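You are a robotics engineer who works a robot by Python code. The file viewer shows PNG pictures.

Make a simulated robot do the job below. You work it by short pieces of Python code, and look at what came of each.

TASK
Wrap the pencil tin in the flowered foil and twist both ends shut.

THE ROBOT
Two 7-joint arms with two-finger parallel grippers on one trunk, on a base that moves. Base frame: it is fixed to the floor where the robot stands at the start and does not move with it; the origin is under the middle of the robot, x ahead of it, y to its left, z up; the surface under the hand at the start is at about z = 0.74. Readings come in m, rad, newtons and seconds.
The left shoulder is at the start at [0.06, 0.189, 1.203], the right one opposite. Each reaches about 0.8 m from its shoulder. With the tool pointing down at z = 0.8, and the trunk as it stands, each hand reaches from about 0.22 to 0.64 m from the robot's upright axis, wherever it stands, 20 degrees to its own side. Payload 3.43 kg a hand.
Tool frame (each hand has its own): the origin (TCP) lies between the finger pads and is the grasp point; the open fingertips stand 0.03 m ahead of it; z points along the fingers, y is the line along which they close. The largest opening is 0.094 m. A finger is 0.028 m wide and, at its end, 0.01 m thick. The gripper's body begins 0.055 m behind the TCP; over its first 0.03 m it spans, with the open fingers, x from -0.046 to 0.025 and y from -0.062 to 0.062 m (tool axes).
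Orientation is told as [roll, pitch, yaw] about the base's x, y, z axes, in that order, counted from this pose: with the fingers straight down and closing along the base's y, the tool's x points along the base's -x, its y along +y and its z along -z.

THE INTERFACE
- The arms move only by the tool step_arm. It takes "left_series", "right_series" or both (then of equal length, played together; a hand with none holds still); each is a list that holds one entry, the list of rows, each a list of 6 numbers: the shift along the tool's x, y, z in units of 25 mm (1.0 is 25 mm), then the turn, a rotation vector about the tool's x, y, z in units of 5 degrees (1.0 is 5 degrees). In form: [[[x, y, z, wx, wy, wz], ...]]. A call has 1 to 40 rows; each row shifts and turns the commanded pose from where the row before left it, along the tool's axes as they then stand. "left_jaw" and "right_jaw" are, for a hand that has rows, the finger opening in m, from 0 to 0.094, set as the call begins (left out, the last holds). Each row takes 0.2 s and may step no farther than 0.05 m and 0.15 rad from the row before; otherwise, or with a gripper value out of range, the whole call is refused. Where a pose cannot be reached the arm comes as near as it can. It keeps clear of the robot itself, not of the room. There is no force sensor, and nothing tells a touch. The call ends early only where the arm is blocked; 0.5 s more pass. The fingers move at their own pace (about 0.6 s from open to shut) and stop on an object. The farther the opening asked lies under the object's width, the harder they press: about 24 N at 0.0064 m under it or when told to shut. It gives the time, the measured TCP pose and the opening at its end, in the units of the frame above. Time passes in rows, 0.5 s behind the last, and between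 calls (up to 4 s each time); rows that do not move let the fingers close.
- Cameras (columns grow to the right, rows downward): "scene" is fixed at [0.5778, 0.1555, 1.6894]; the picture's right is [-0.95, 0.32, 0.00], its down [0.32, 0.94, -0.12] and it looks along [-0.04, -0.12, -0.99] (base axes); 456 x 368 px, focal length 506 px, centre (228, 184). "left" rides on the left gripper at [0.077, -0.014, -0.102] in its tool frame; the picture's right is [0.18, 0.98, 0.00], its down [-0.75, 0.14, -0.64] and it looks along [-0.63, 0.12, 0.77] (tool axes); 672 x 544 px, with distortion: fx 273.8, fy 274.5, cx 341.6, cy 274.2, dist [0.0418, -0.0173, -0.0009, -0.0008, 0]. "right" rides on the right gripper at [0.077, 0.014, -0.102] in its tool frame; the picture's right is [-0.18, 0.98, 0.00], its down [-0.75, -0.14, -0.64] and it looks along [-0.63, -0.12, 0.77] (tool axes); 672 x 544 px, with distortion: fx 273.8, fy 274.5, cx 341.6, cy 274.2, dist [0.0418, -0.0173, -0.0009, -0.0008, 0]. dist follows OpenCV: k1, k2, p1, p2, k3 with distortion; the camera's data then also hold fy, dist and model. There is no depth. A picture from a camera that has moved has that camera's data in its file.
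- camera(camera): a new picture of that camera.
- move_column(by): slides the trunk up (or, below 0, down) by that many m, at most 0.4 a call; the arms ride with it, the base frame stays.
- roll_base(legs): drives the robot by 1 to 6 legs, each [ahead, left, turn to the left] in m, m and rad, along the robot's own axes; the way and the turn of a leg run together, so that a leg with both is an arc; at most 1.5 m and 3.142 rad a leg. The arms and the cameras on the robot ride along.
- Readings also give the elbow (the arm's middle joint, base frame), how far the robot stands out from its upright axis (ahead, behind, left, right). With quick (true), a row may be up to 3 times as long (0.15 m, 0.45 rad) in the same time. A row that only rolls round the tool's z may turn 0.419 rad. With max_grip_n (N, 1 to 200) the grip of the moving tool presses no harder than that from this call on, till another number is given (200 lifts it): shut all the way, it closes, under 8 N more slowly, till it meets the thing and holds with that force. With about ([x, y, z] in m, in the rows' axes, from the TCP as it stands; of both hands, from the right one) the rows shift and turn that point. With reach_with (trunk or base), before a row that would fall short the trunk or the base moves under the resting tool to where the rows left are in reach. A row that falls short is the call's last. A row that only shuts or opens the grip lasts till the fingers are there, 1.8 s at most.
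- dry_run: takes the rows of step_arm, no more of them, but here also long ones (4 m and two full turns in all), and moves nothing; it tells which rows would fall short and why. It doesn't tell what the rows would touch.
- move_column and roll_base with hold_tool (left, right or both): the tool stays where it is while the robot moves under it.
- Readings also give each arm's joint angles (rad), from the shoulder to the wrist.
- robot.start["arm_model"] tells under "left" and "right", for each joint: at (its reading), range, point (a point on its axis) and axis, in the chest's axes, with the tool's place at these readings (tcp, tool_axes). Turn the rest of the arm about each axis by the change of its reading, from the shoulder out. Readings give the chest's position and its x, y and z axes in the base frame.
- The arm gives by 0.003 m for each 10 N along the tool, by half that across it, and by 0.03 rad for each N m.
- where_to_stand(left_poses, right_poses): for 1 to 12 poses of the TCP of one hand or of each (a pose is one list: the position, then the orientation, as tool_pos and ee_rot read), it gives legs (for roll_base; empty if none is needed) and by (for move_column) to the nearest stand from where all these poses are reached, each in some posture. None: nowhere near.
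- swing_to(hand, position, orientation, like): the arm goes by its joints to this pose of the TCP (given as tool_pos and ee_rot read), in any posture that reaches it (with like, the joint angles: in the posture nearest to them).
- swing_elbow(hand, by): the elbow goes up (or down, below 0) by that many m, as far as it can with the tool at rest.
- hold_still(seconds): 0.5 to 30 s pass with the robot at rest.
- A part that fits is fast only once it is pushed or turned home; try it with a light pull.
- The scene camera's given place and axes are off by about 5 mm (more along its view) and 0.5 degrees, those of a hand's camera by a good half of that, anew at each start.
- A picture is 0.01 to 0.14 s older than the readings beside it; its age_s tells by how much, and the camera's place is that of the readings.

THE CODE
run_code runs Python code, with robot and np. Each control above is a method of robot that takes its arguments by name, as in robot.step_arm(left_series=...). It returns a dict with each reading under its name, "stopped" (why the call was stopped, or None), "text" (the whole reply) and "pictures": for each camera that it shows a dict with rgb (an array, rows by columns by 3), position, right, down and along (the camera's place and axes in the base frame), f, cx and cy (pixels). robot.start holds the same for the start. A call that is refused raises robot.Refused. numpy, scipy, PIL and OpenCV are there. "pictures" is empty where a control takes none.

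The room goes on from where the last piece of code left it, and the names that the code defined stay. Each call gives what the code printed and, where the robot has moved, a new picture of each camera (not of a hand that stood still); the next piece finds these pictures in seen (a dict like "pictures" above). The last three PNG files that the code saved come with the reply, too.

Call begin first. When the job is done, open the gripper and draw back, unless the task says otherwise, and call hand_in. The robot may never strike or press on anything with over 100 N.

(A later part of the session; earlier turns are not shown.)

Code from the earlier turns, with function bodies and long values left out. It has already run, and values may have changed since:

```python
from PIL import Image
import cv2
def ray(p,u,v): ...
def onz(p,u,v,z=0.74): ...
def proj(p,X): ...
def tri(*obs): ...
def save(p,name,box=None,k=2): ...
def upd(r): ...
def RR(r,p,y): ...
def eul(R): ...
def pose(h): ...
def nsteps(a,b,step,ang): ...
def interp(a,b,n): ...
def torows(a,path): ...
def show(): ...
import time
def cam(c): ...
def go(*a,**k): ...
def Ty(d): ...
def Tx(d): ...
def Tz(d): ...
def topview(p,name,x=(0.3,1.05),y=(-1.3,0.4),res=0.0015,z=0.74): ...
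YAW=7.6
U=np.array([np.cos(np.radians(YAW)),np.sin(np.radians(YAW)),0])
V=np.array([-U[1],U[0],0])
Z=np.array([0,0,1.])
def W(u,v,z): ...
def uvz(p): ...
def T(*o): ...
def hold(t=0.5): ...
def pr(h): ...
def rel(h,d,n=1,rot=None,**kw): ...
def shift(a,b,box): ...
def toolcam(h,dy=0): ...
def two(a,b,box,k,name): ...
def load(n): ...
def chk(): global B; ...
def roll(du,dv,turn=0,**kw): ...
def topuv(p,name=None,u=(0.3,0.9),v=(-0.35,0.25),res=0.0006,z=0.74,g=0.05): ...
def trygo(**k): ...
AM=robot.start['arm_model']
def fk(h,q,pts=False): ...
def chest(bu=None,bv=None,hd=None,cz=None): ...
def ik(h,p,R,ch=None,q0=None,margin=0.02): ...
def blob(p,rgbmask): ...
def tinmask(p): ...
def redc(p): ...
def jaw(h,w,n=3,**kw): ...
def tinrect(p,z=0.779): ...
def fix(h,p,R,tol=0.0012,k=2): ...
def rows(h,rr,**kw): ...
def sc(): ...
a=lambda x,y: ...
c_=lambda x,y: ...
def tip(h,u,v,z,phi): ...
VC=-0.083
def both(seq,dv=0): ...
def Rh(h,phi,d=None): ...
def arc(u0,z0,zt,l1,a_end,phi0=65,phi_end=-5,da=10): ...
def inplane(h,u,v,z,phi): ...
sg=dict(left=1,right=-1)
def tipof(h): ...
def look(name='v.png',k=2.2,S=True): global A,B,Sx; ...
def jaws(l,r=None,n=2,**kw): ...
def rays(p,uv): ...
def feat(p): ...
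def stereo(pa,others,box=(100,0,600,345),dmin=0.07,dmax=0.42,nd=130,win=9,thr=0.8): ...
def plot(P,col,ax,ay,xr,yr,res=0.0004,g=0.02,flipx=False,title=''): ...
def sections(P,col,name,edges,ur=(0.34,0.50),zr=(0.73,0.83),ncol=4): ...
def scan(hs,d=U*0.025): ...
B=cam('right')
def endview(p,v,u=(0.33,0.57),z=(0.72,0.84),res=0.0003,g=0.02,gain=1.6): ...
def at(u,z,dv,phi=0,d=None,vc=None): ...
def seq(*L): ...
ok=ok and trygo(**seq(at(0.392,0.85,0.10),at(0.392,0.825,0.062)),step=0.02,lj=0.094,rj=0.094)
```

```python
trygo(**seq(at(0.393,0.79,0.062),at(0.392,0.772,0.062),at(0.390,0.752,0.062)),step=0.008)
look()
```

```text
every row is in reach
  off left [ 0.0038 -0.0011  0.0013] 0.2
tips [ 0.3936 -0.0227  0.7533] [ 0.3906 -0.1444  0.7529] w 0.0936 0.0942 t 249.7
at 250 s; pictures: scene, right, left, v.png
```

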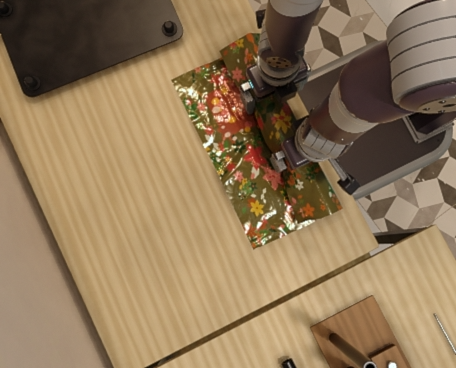

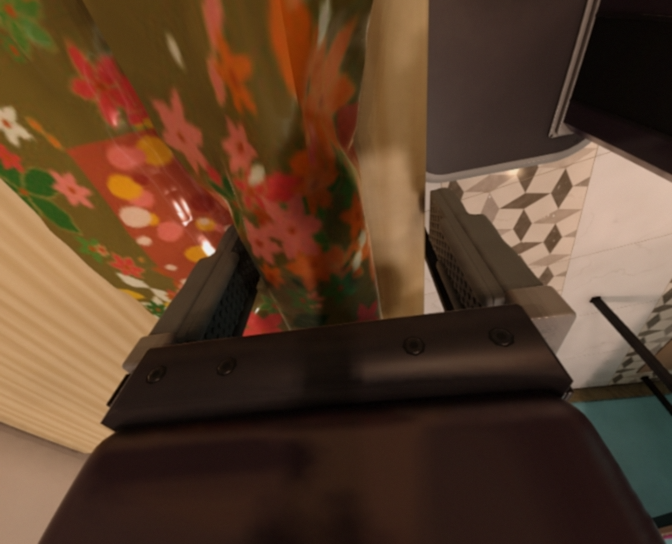

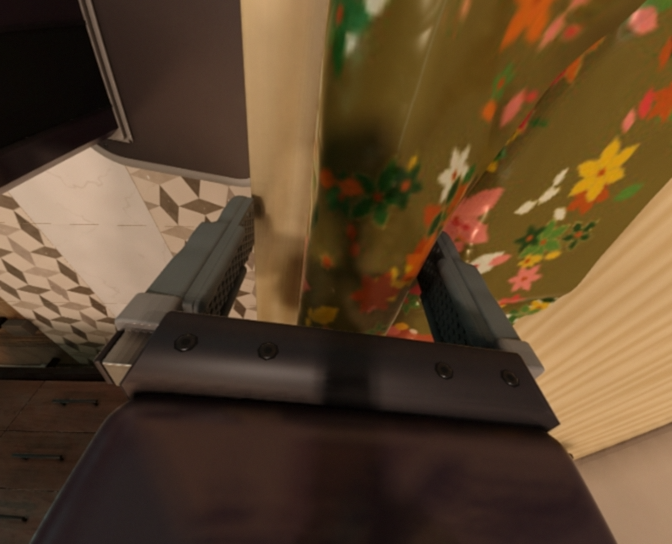

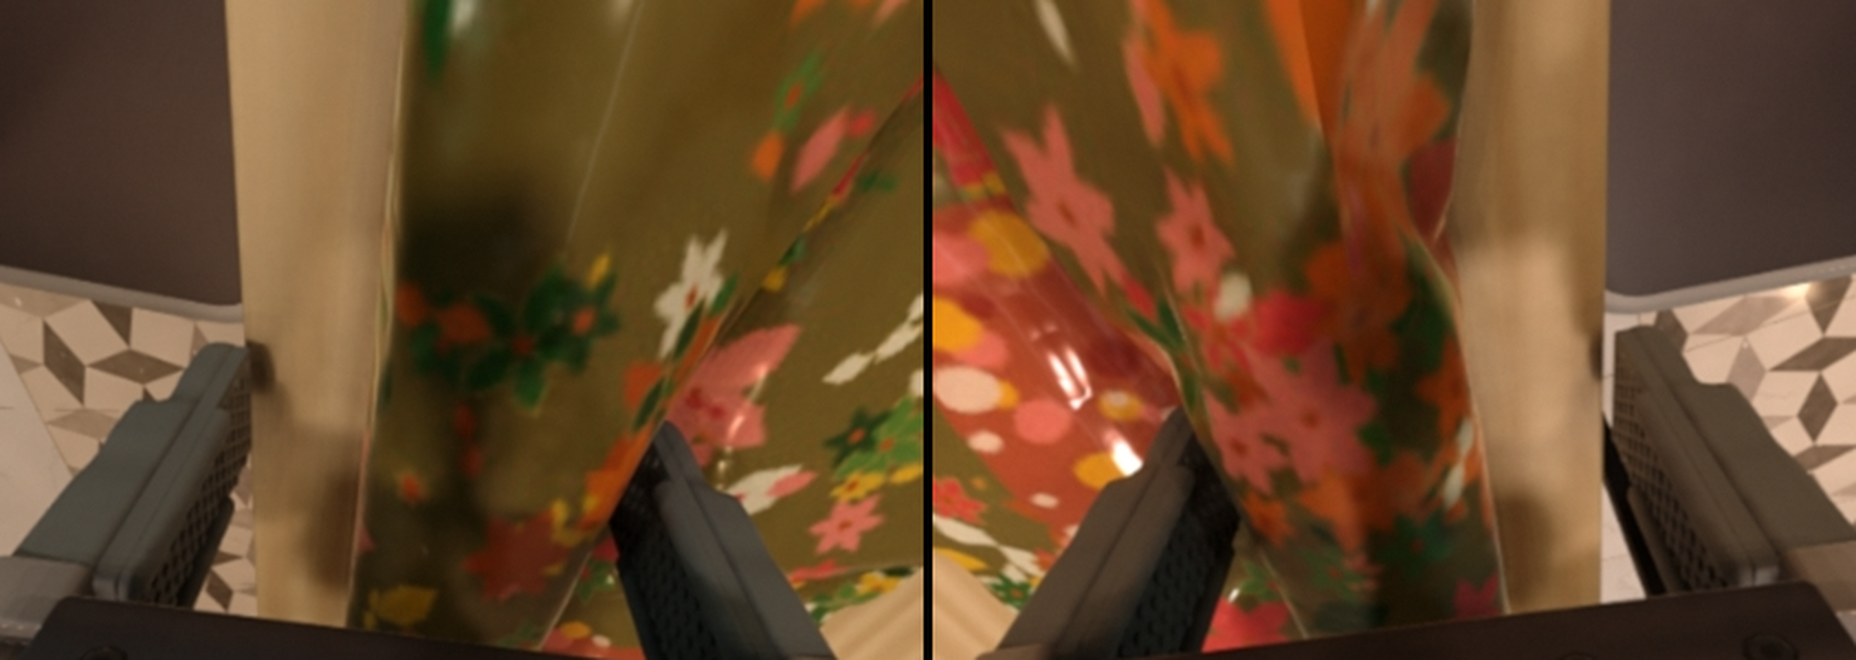

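```python
go(**at(0.399,0.751,0.062),step=0.008); jaws(0.076)
go(**at(0.4055,0.751,0.062),step=0.008); jaws(0.062)
jaws(0.045,n=3)
look()
```

```text
off left [-0.0037  0.0017 -0.0004] 0.5
tips [ 0.4078 -0.0195  0.7506] [ 0.4061 -0.1453  0.7532] w 0.0577 0.0566 t 254.6
at 255 s; pictures: scene, right, left, v.png
```

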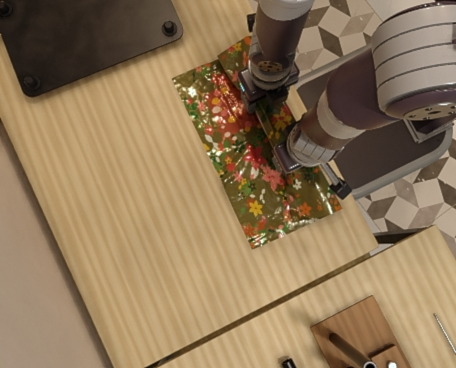

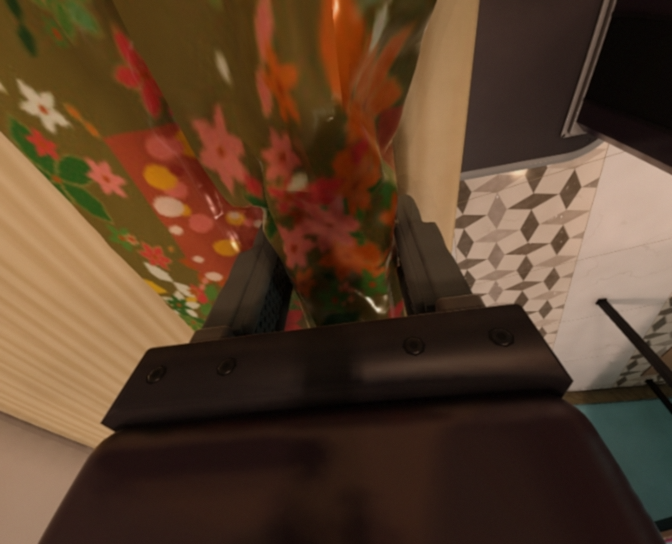

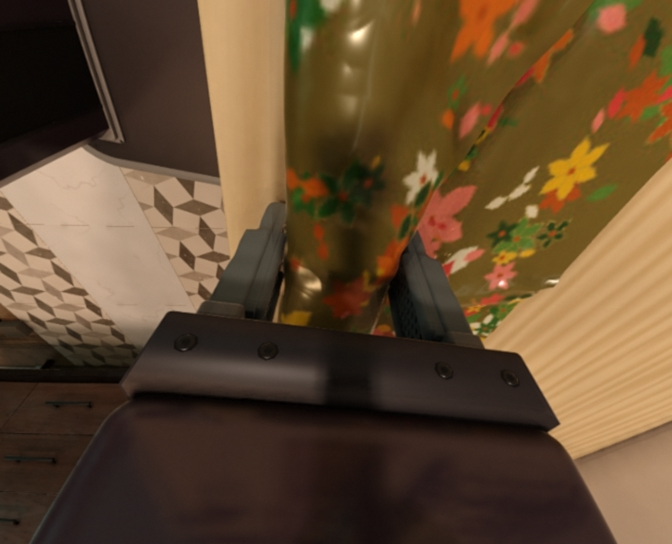

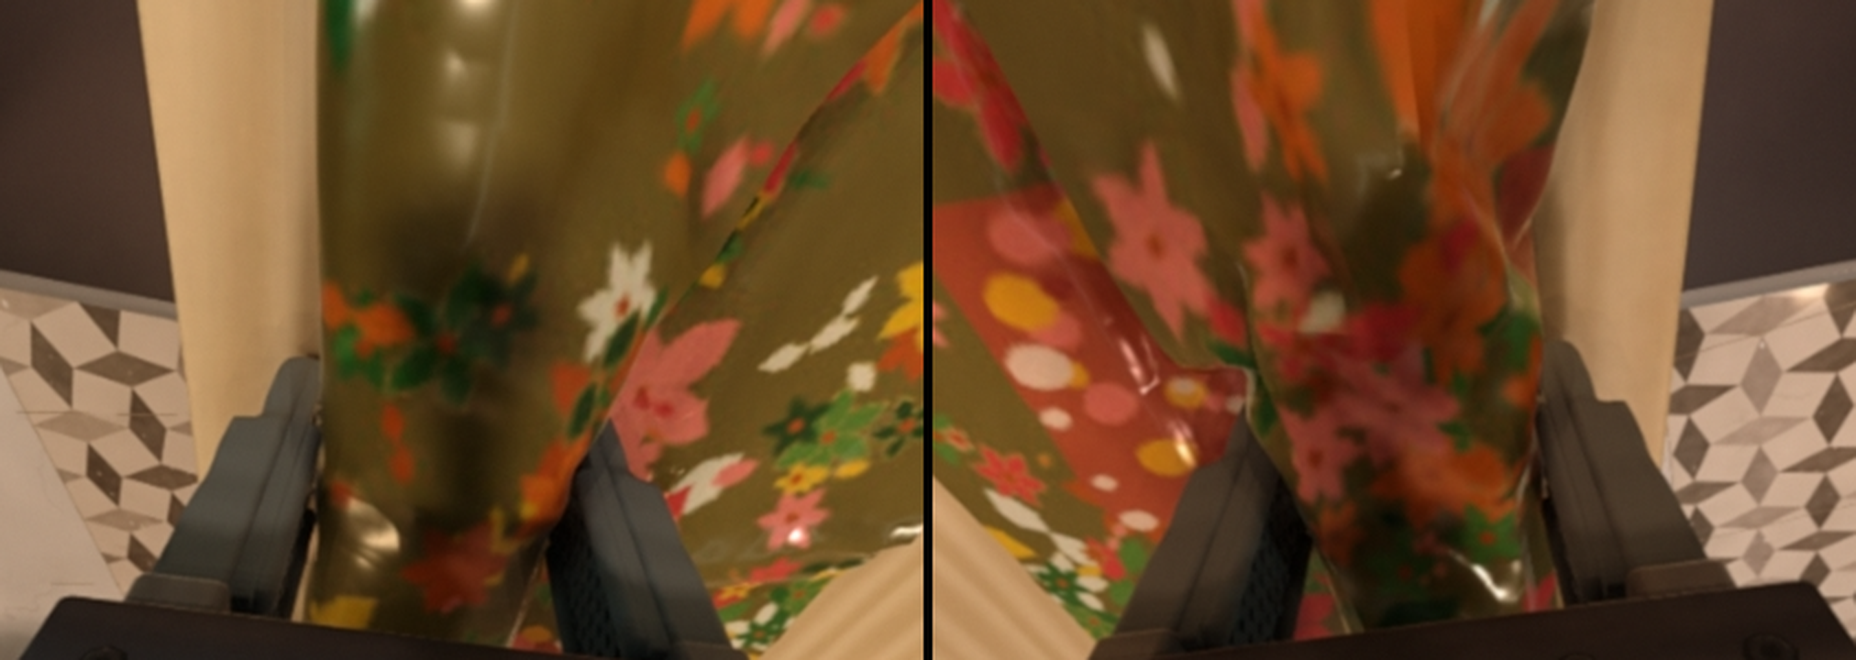

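```python
jaws(0.078)
trygo(**seq(at(0.406,0.83,0.062),at(0.40,0.86,0.15,d=15)),step=0.02)
P,col=scan(['left','right'])
sections(P,col,'sec.png',np.linspace(0.11,-0.275,9))
```

```text
every row is in reach
  off left [-0.0019 -0.0032 -0.0015] 0.3
at 260 s; pictures: scene, right, left, sec.png
```

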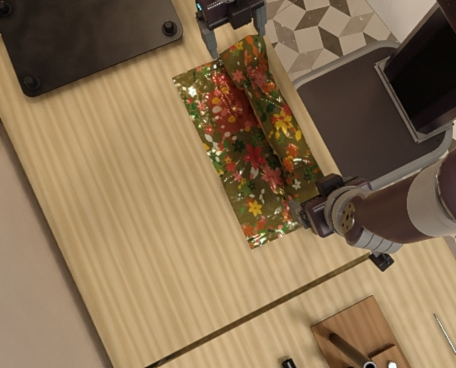

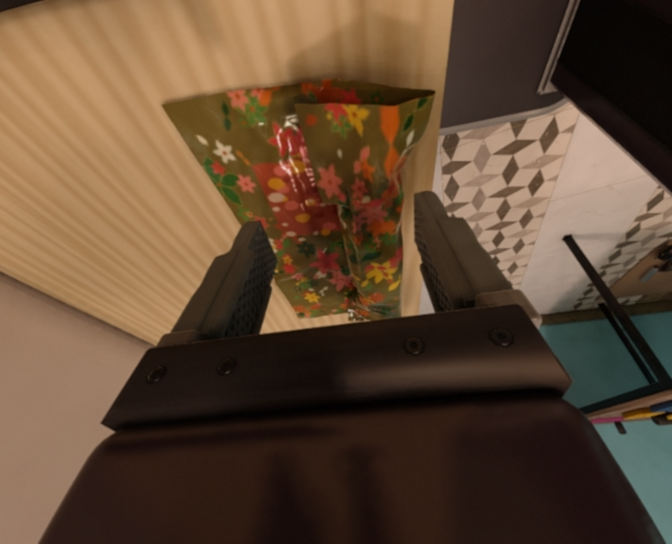

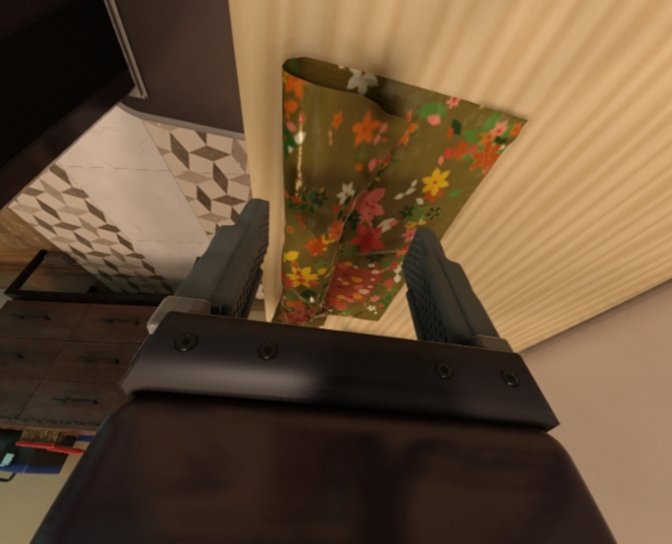

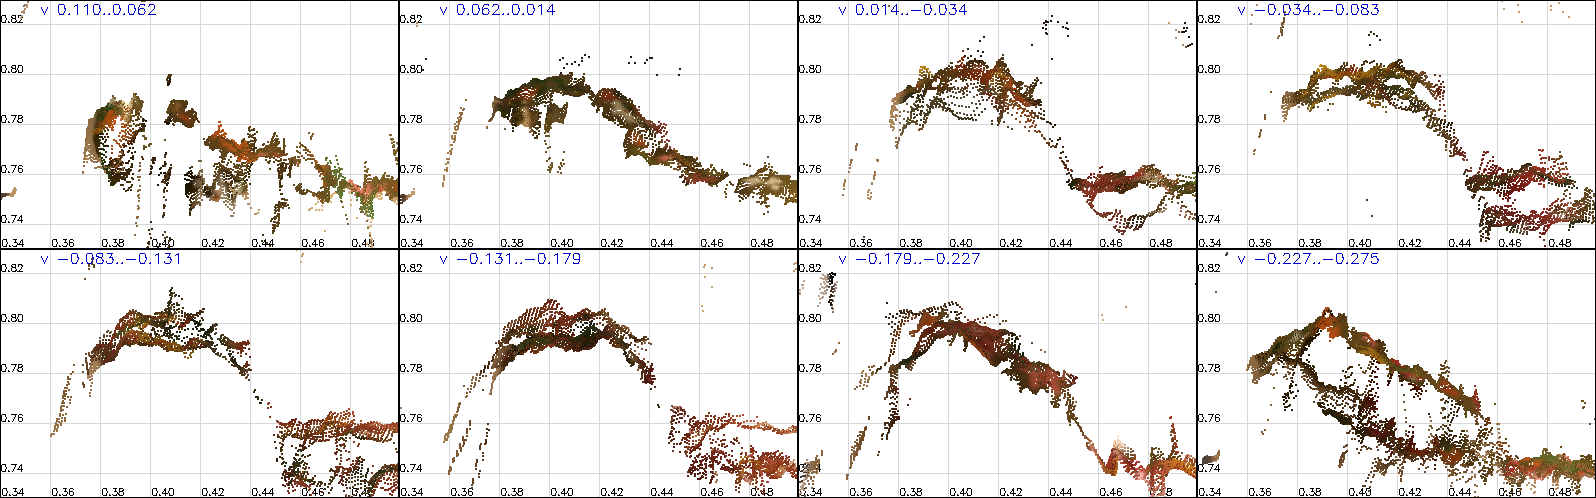

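```python
Rl=RR(0,0,YAW-90)
def tp(u,v,z,R): return (W(u,v,z)-0.03*R[:,2],R)
ok=trygo(right=[tp(0.40,-0.33,0.93,Rh('right',0,10)),tp(0.42,-0.40,0.93,Rh('right',0,15))],step=0.025)
ok=ok and trygo(left=[tp(0.4065,VC,0.84,Rl),tp(0.4065,VC,0.81,Rl)],step=0.02,lj=0.08)
fix('left',*tp(0.4065,VC,0.81,Rl))
ok=ok and trygo(left=tp(0.4065,VC,0.751,Rl),step=0.01)
print(tipof('left')); print(jaw('left',0.045))
p,R=pose('left'); trygo(left=[(p+Z*0.003,R),(p+Z*0.003+U*0.08,R)],step=0.008); print(tipof('left'))
```

```text
every row is in reach
every row is in reach
every row is in reach
[ 0.406  -0.0837  0.7498]
0.0591
every row is in reach
[ 0.4863 -0.0828  0.7526]
at 272 s; pictures: scene, right, left
```

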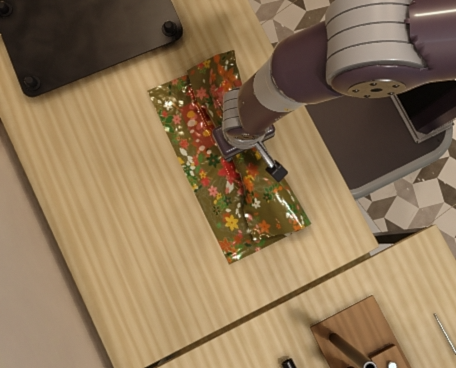

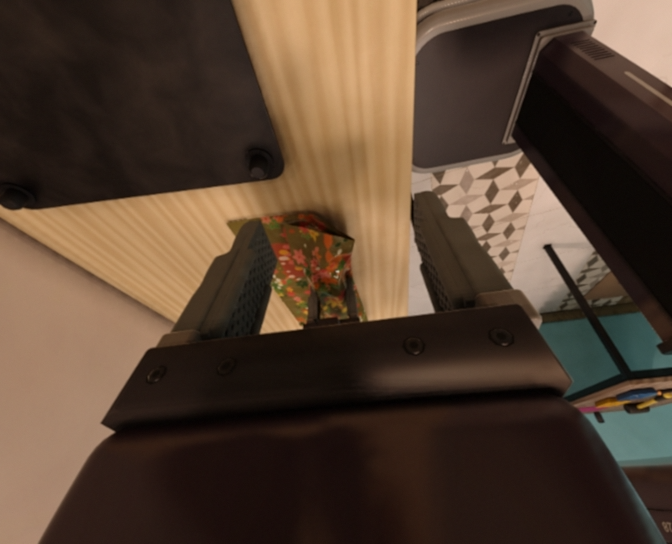

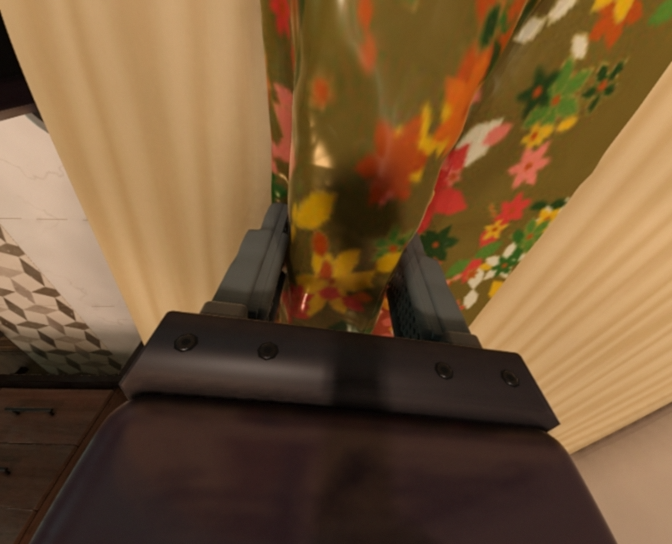

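```python
t0=time.time()
wp=[tp(0.55,VC,0.753,Rl)]+[tp(0.55,VC,0.753,RR(0,0,YAW-90+a)) for a in (60,120,180)]
trygo(left=wp,step=0.012,ang=0.11); print(tipof('left')); show(); print(time.time()-t0)
```

```text
every row is in reach
[ 0.5504 -0.0843  0.753 ]
left [ 0.5567 -0.0108  0.783 ] [-0.1 -0.1 97.3] w 0.0563 q [-0.407, 1.34, 0.375, 0.913, -0.003, 0.506, 1.977] el [0.3958, 0.035, 1.209]
right [ 0.4709 -0.3511  0.9563] [  0.1 -15.3  97.5] w 0.0783 q [0.557, 0.358, 0.92, 1.461, 0.415, 0.586, -2.496] el [0.3504, -0.3431, 1.3897]
t 280.2 base [0.0694, -0.0787, 0.131] chest [0.0696, -0.0783, 1.2291] stopped None
62.06133460998535
at 280 s; pictures: scene, left
```

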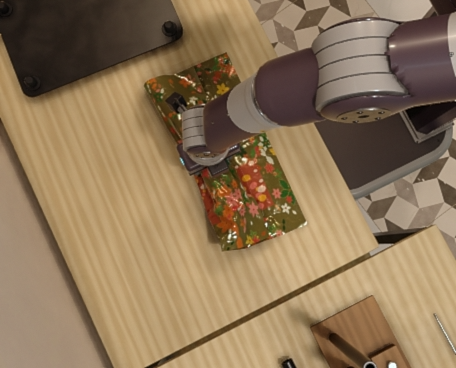

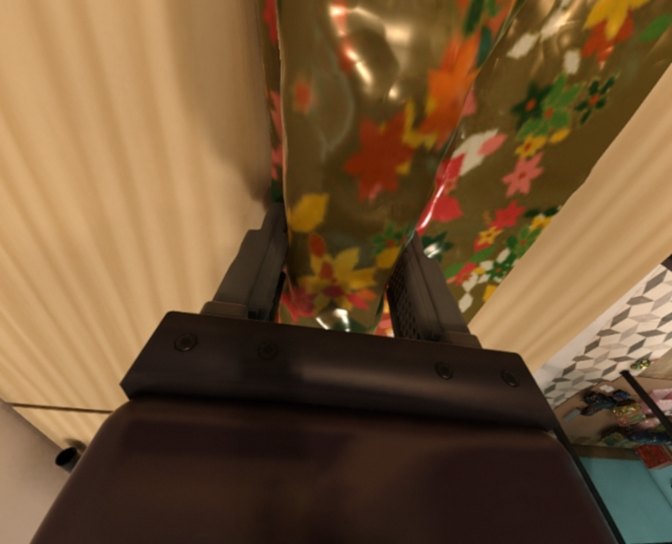

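```python
Rl2=RR(0,0,YAW+90)
trygo(left=[tp(0.425,VC,0.753,Rl2),tp(0.425,VC,0.7495,Rl2)],step=0.012); print(tipof('left'))
jaw('left',0.08)
trygo(left=[tp(0.425,VC,0.84,Rl2),tp(0.42,VC+0.03,0.88,RR(0,0,YAW+20)),tp(0.40,VC+0.17,0.88,Rh('left',0,15))],right=[pose('right'),pose('right'),tp(0.40,VC-0.17,0.88,Rh('right',0,15))],step=0.025,ang=0.14)
S=sc(); topuv(S,'t.png',u=(0.2,0.55),v=(-0.35,0.2),res=0.0006); look()
```

```text
every row is in reach
  off left [-0.      0.0014  0.0035] 0.6
[ 0.4253 -0.0816  0.753 ]
every row is in reach
tips [0.4005 0.0876 0.8792] [ 0.398  -0.2526  0.8793] w 0.0801 0.0783 t 290.6
at 291 s; pictures: scene, right, left, t.png, v.png
```

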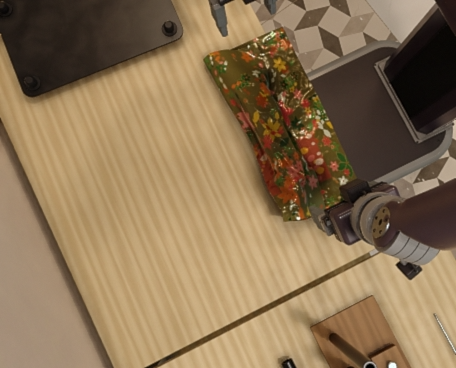

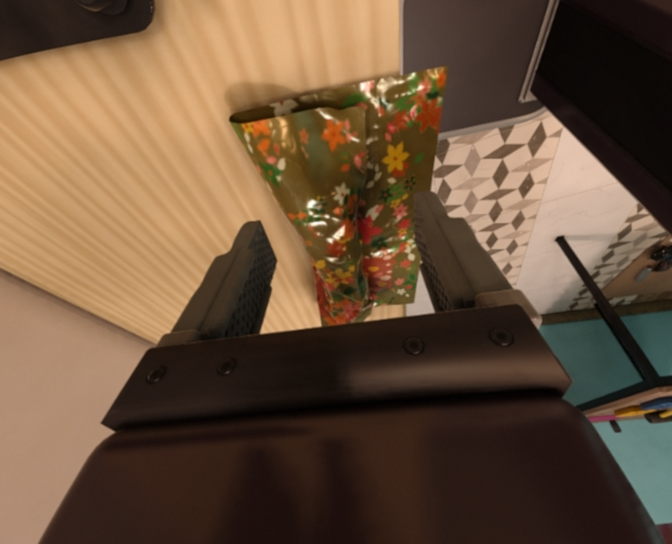

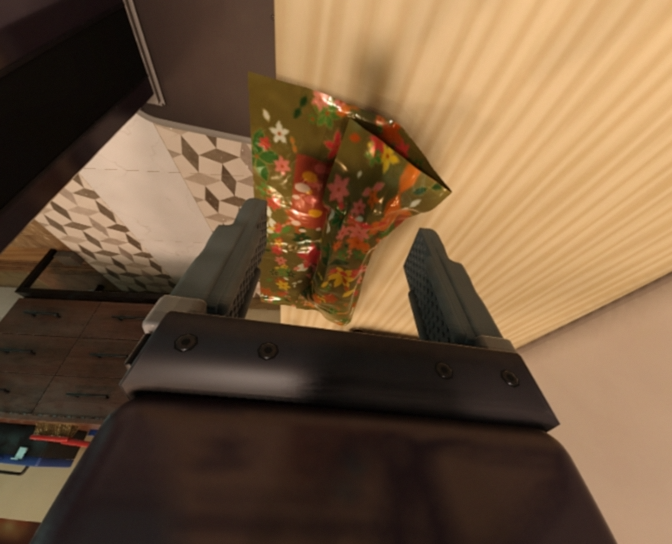

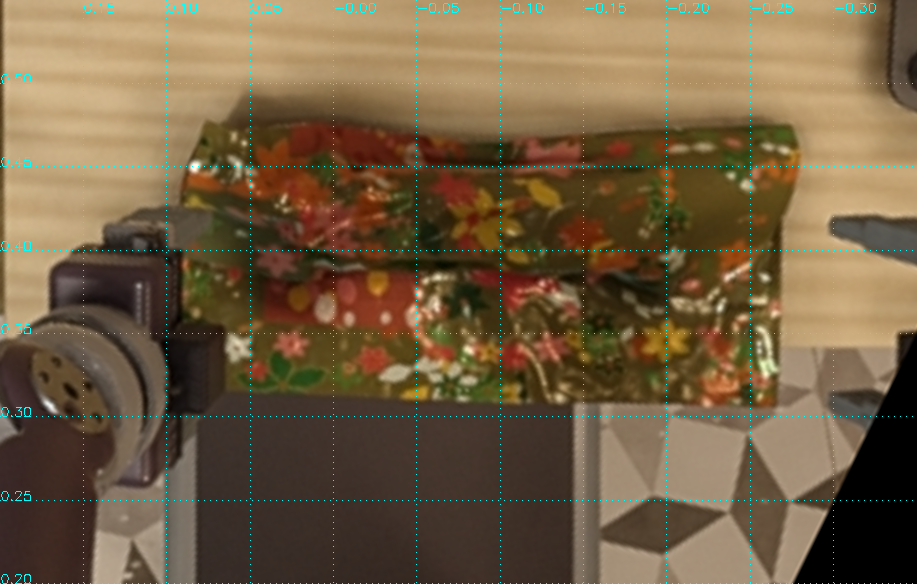

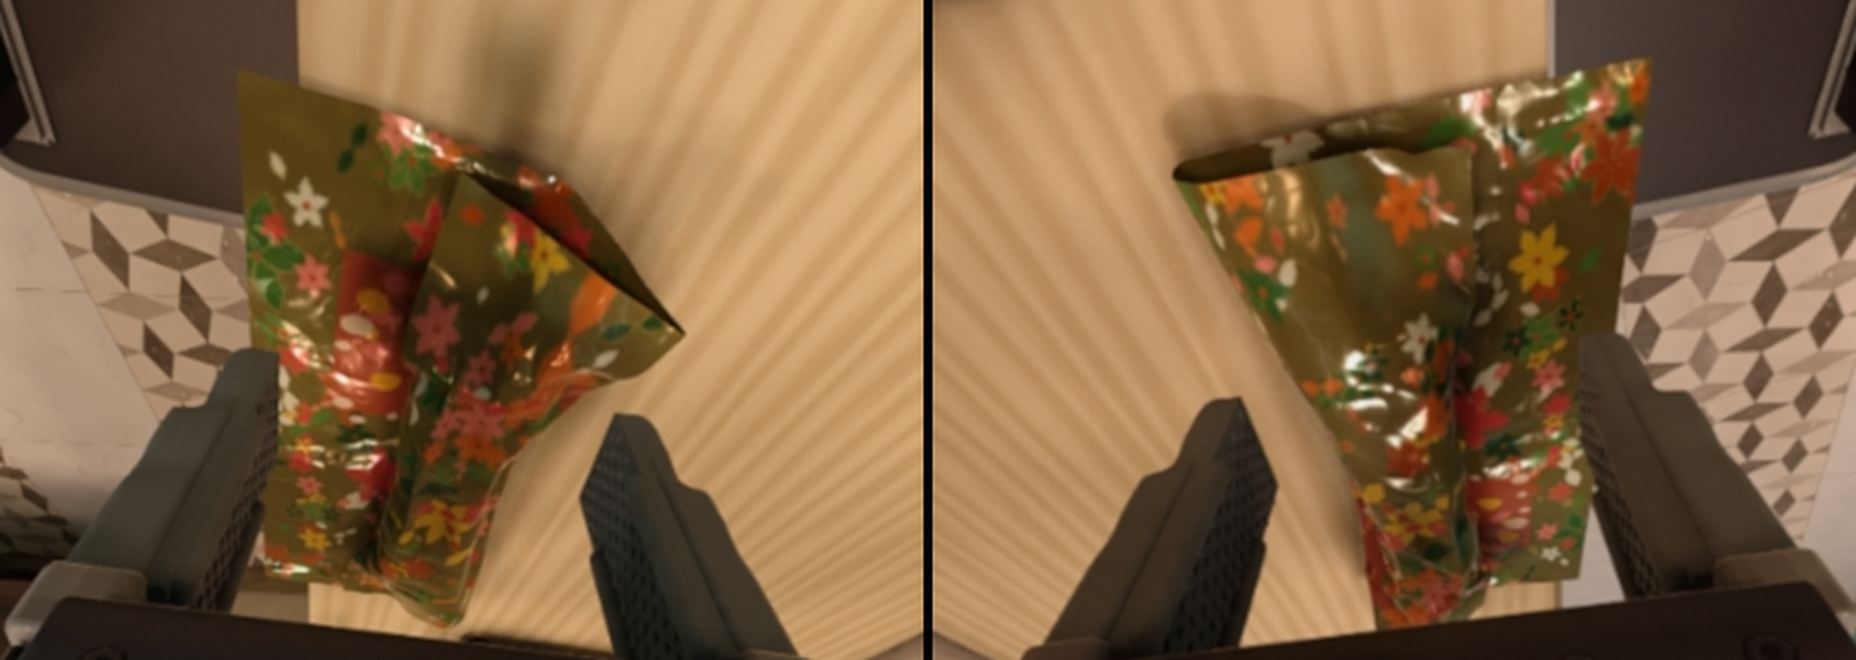

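```python
trygo(**at(0.47,0.85,0.13,d=10),step=0.02)
P,col=scan(['left','right'],d=U*0.04)
sections(P,col,'sec.png',np.linspace(0.11,-0.275,9),ur=(0.35,0.51)); look()
```

```text
every row is in reach
tips [0.508  0.0444 0.8511] [ 0.5108 -0.2118  0.8522] w 0.0801 0.0783 t 293.2
at 293 s; pictures: scene, right, left, sec.png, v.png
```

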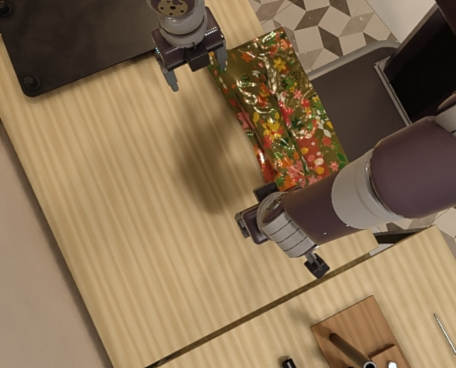

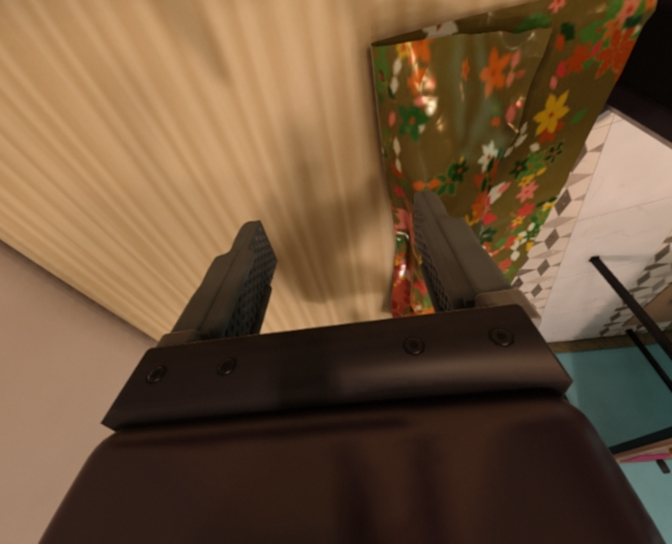

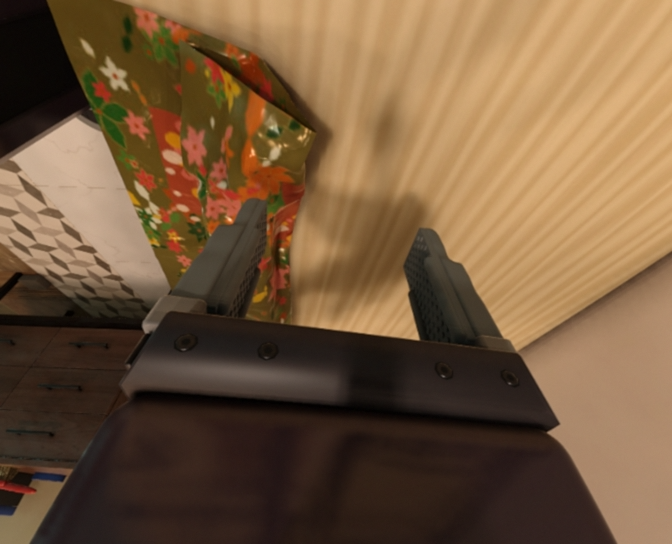

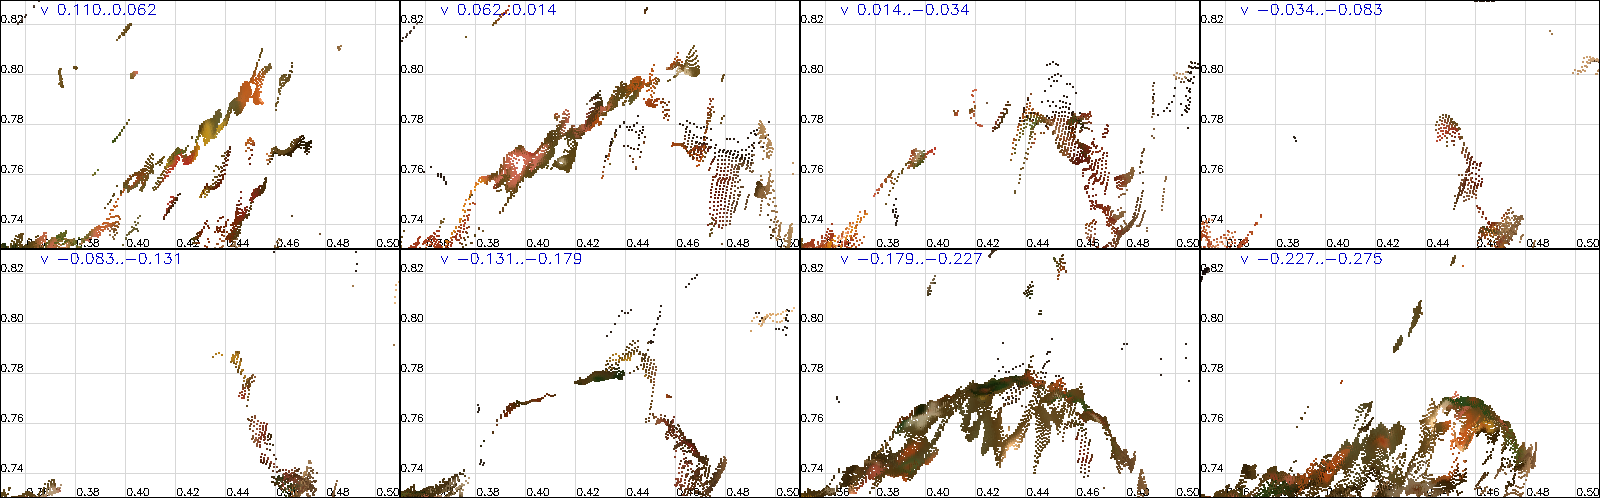

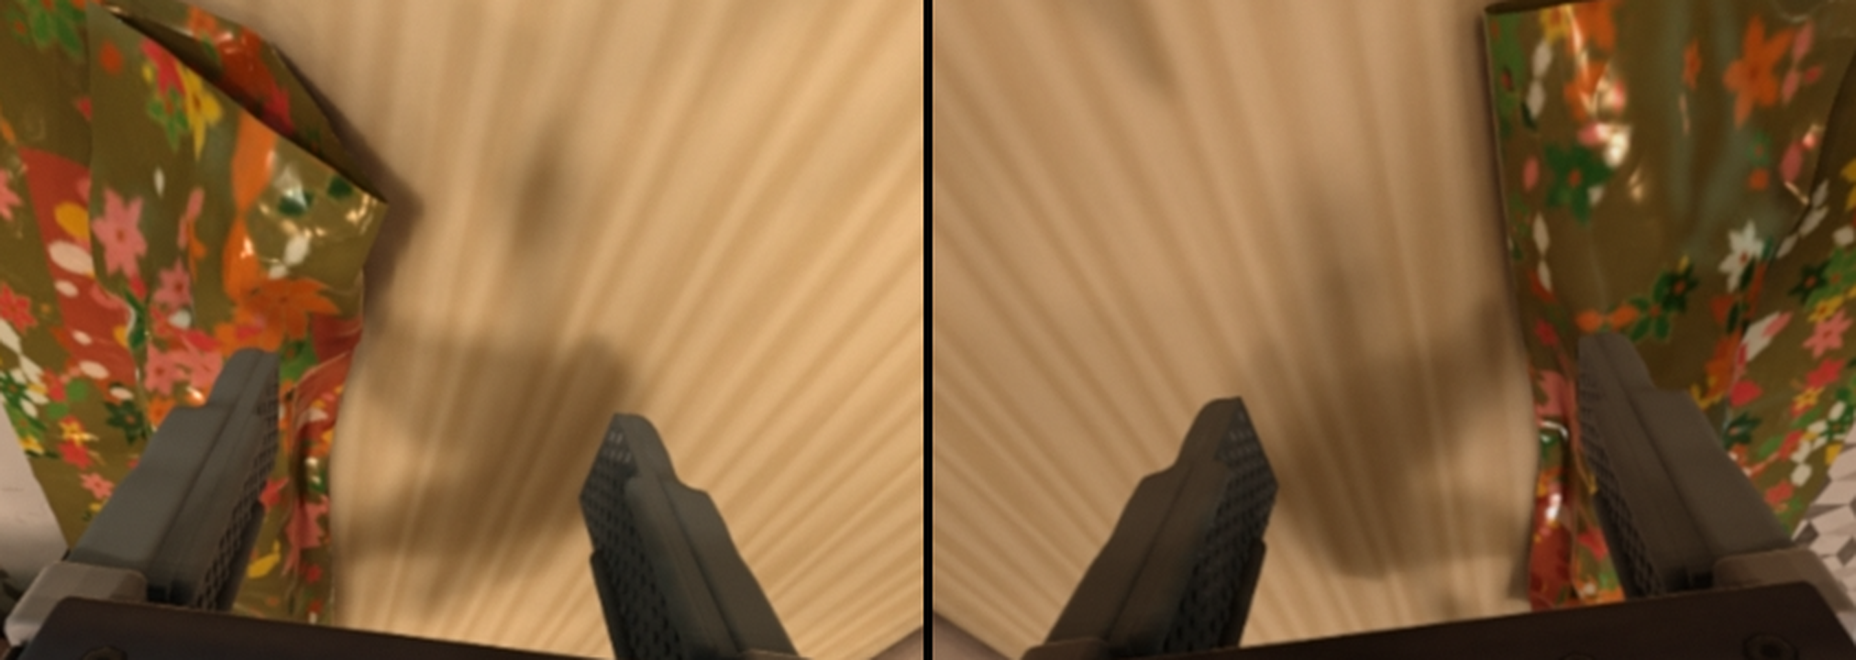

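```python
trygo(**at(0.48,0.90,0.15,d=5),step=0.025)
roll(-0.10,0)
Rpin=RR(0,0,YAW+35)@Ty(-45)
def pinpose(u,v,z): return (W(u,v,z)-0.03*Rpin[:,2]-0.014*Rpin[:,0],Rpin)
wl=[tp(0.42,VC+0.06,0.88,Rl),tp(0.425,VC,0.84,Rl),tp(0.425,VC,0.81,Rl)]
wr=[tp(0.33,VC-0.16,0.88,RR(0,0,YAW+35)@Ty(-15)),pinpose(0.32,VC-0.06,0.82),pinpose(0.34,VC-0.015,0.79)]
trygo(left=wl,right=wr,step=0.025,ang=0.14,lj=0.08,rj=0.0); show(); look()
```

```text
every row is in reach
  off left [ 0.0004  0.0047 -0.0021] 0.4
base uv [-0.0441 -0.0828] head 7.6 None
right hand would fall short: row 11, 12, 13 (row 11: joint 3, 7 at its end (1 is at the shoulder); short by 0.017 m and 0.087 rad; another posture of the arm reaches the last pose; with reach_with the robot looks for a place from which the rows are in reach)
left [0.3662 0.1239 0.9273] [  0.2  -5.1 -82.6] w 0.0801 q [-0.031, 0.361, 1.143, 1.204, 0.213, 0.433, -1.735] el [0.2185, 0.1276, 1.3635]
right [ 0.4054 -0.1809  0.9301] [-0.2 -5.2 98.1] w 0.0783 q [-0.058, 0.574, 0.721, 1.546, 0.305, 0.305, -1.812] el [0.295, -0.2188, 1.3821]
t 295.9 base [-0.0328, -0.0879, 0.133] chest [-0.0317, -0.0911, 1.2392] stopped None
tips [0.3795 0.0717 0.8974] [ 0.378  -0.2302  0.9002] w 0.0801 0.0783 t 295.9
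at 296 s; pictures: scene, right, left, v.png
```

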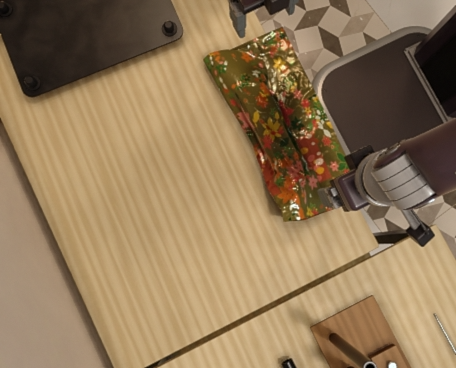

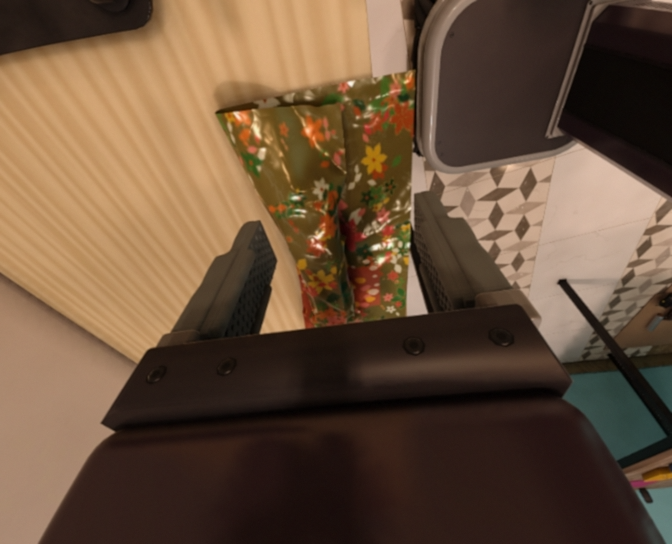

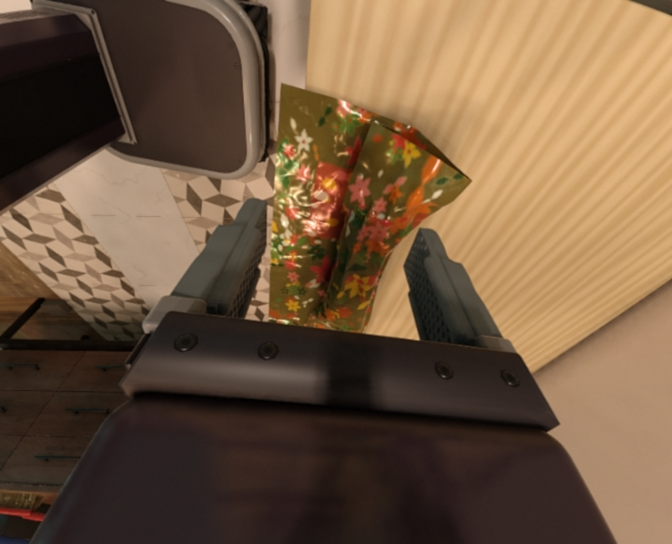

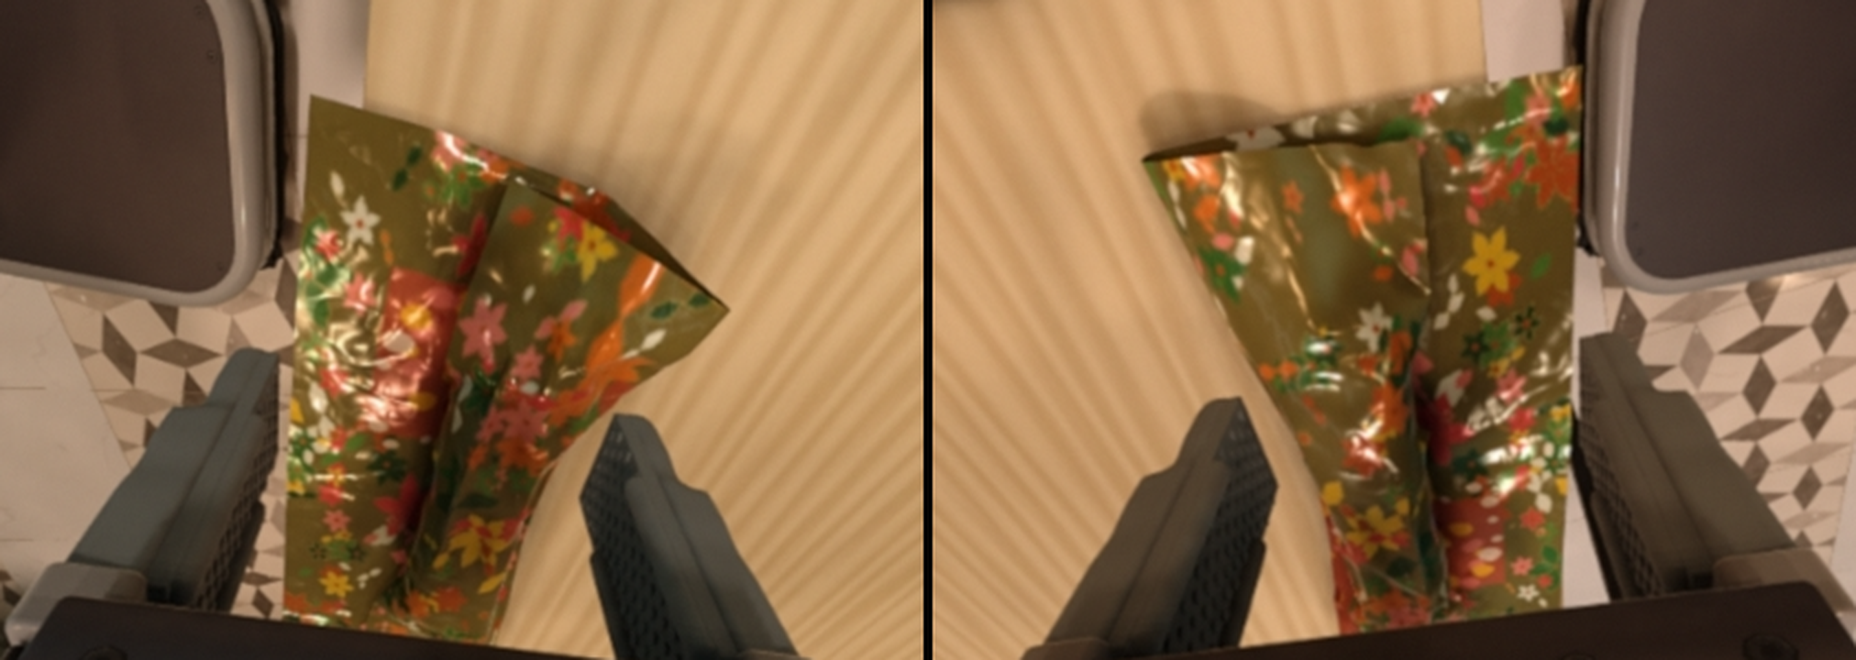

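```python
def azim(h,u,v):
    c,Rc=chest(); sh=c+Rc@np.array(AM[h]['point'][0]); d=W(u,v,0)-sh; return np.degrees(np.arctan2(d[1],d[0]))
def ipl(h,u,v,z,phi,roll_=0):
    return tp(u,v,z,RR(0,0,azim(h,u,v))@Ty(-phi)@Tz(roll_))
Rpin=RR(0,0,azim('right',0.355,VC))@Ty(-45); print(azim('right',0.355,VC)-YAW)
wl=[tp(0.42,VC+0.10,0.88,Rl),tp(0.425,VC+0.04,0.86,Rl),tp(0.425,VC,0.84,Rl),tp(0.425,VC,0.81,Rl)]
wr=[ipl('right',0.33,VC-0.13,0.89,0),ipl('right',0.31,VC-0.09,0.85,25),pinpose(0.31,VC-0.03,0.81),pinpose(0.335,VC-0.012,0.79)]
trygo(left=wl,right=wr,step=0.025,ang=0.14,lj=0.08,rj=0.0); show(); look()
```

```text
29.5244878870755
every row is in reach
left [ 0.432  -0.026   0.8407] [ -0.2  -0.1 -82.4] w 0.0801 q [-0.428, 0.913, 0.848, 0.81, 0.005, 0.571, -1.147] el [0.2668, 0.0252, 1.2538]
right [ 0.3361 -0.0584  0.8235] [ -0.2 -45.   37. ] w 0.0 q [-0.51, 0.939, 0.948, 1.606, 0.002, -1.138, -0.002] el [0.2618, -0.1065, 1.2365]
t 300.2 base [-0.0327, -0.0879, 0.133] chest [-0.0306, -0.0908, 1.2212] stopped None
tips [ 0.4246 -0.083   0.8107] [ 0.344  -0.092   0.8023] w 0.0801 0.0 t 300.2
at 300 s; pictures: scene, right, left, v.png
```

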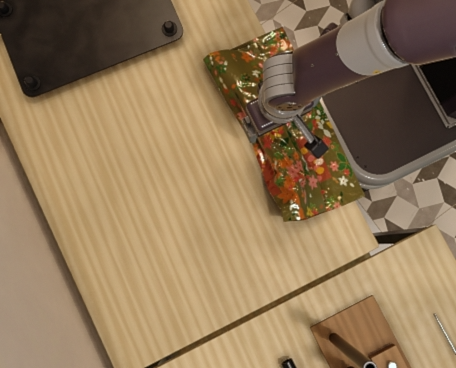

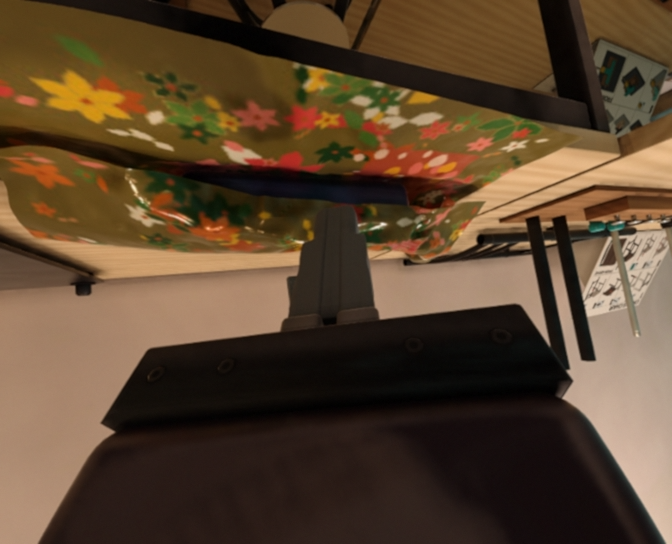

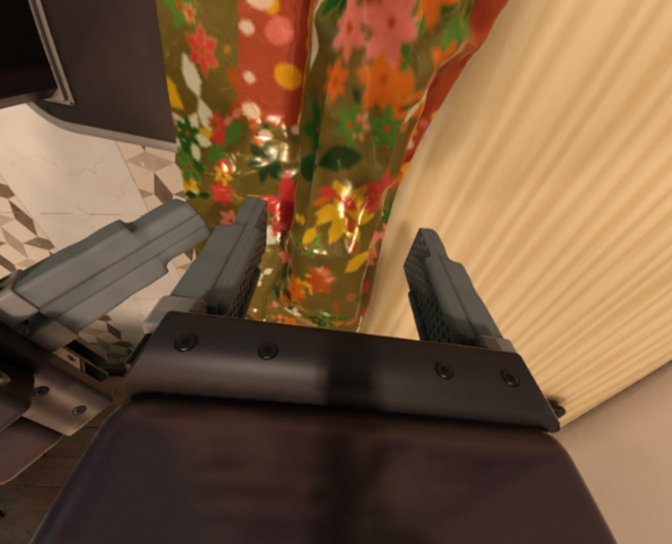

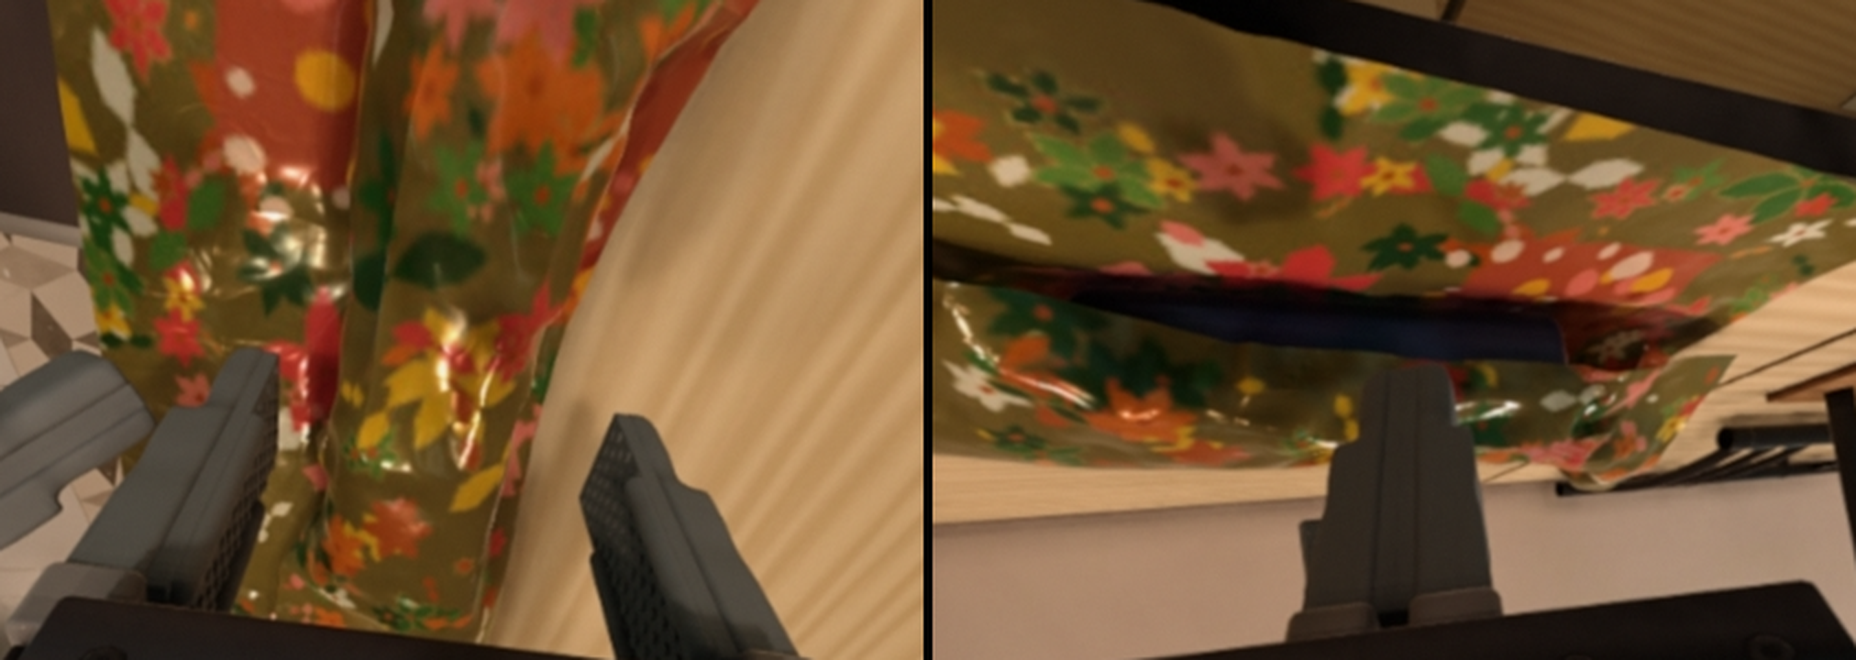

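```python
trygo(right=[pinpose(0.352,VC,0.76),pinpose(0.352,VC,0.747)],left=[tp(0.425,VC,0.785,Rl),tp(0.425,VC,0.760,Rl)],step=0.01)
print(jaw('left',0.045))
def feel(h,d,nmax,lag=0.003):
    d=np.array(d); e=d/np.linalg.norm(d); c=pose(h)[0]@e
    for i in range(nmax):
        rel(h,d); c+=np.linalg.norm(d); l=c-pose(h)[0]@e; print(round(pose(h)[0]@e,4),round(l,4))
        if l>lag: break
feel('right',-Z*0.002,8,0.0025); look()
```

```text
every row is in reach
  off right [ 0.0008 -0.0008 -0.003 ] 0.3
0.0562
-0.7734 0.0001
-0.7719 0.0006
-0.7716 0.0023
-0.7715 0.0042
tips [ 0.4272 -0.0831  0.7601] [ 0.3628 -0.0766  0.7505] w 0.0562 0.0 t 305.7
at 306 s; pictures: scene, right, left, v.png
```

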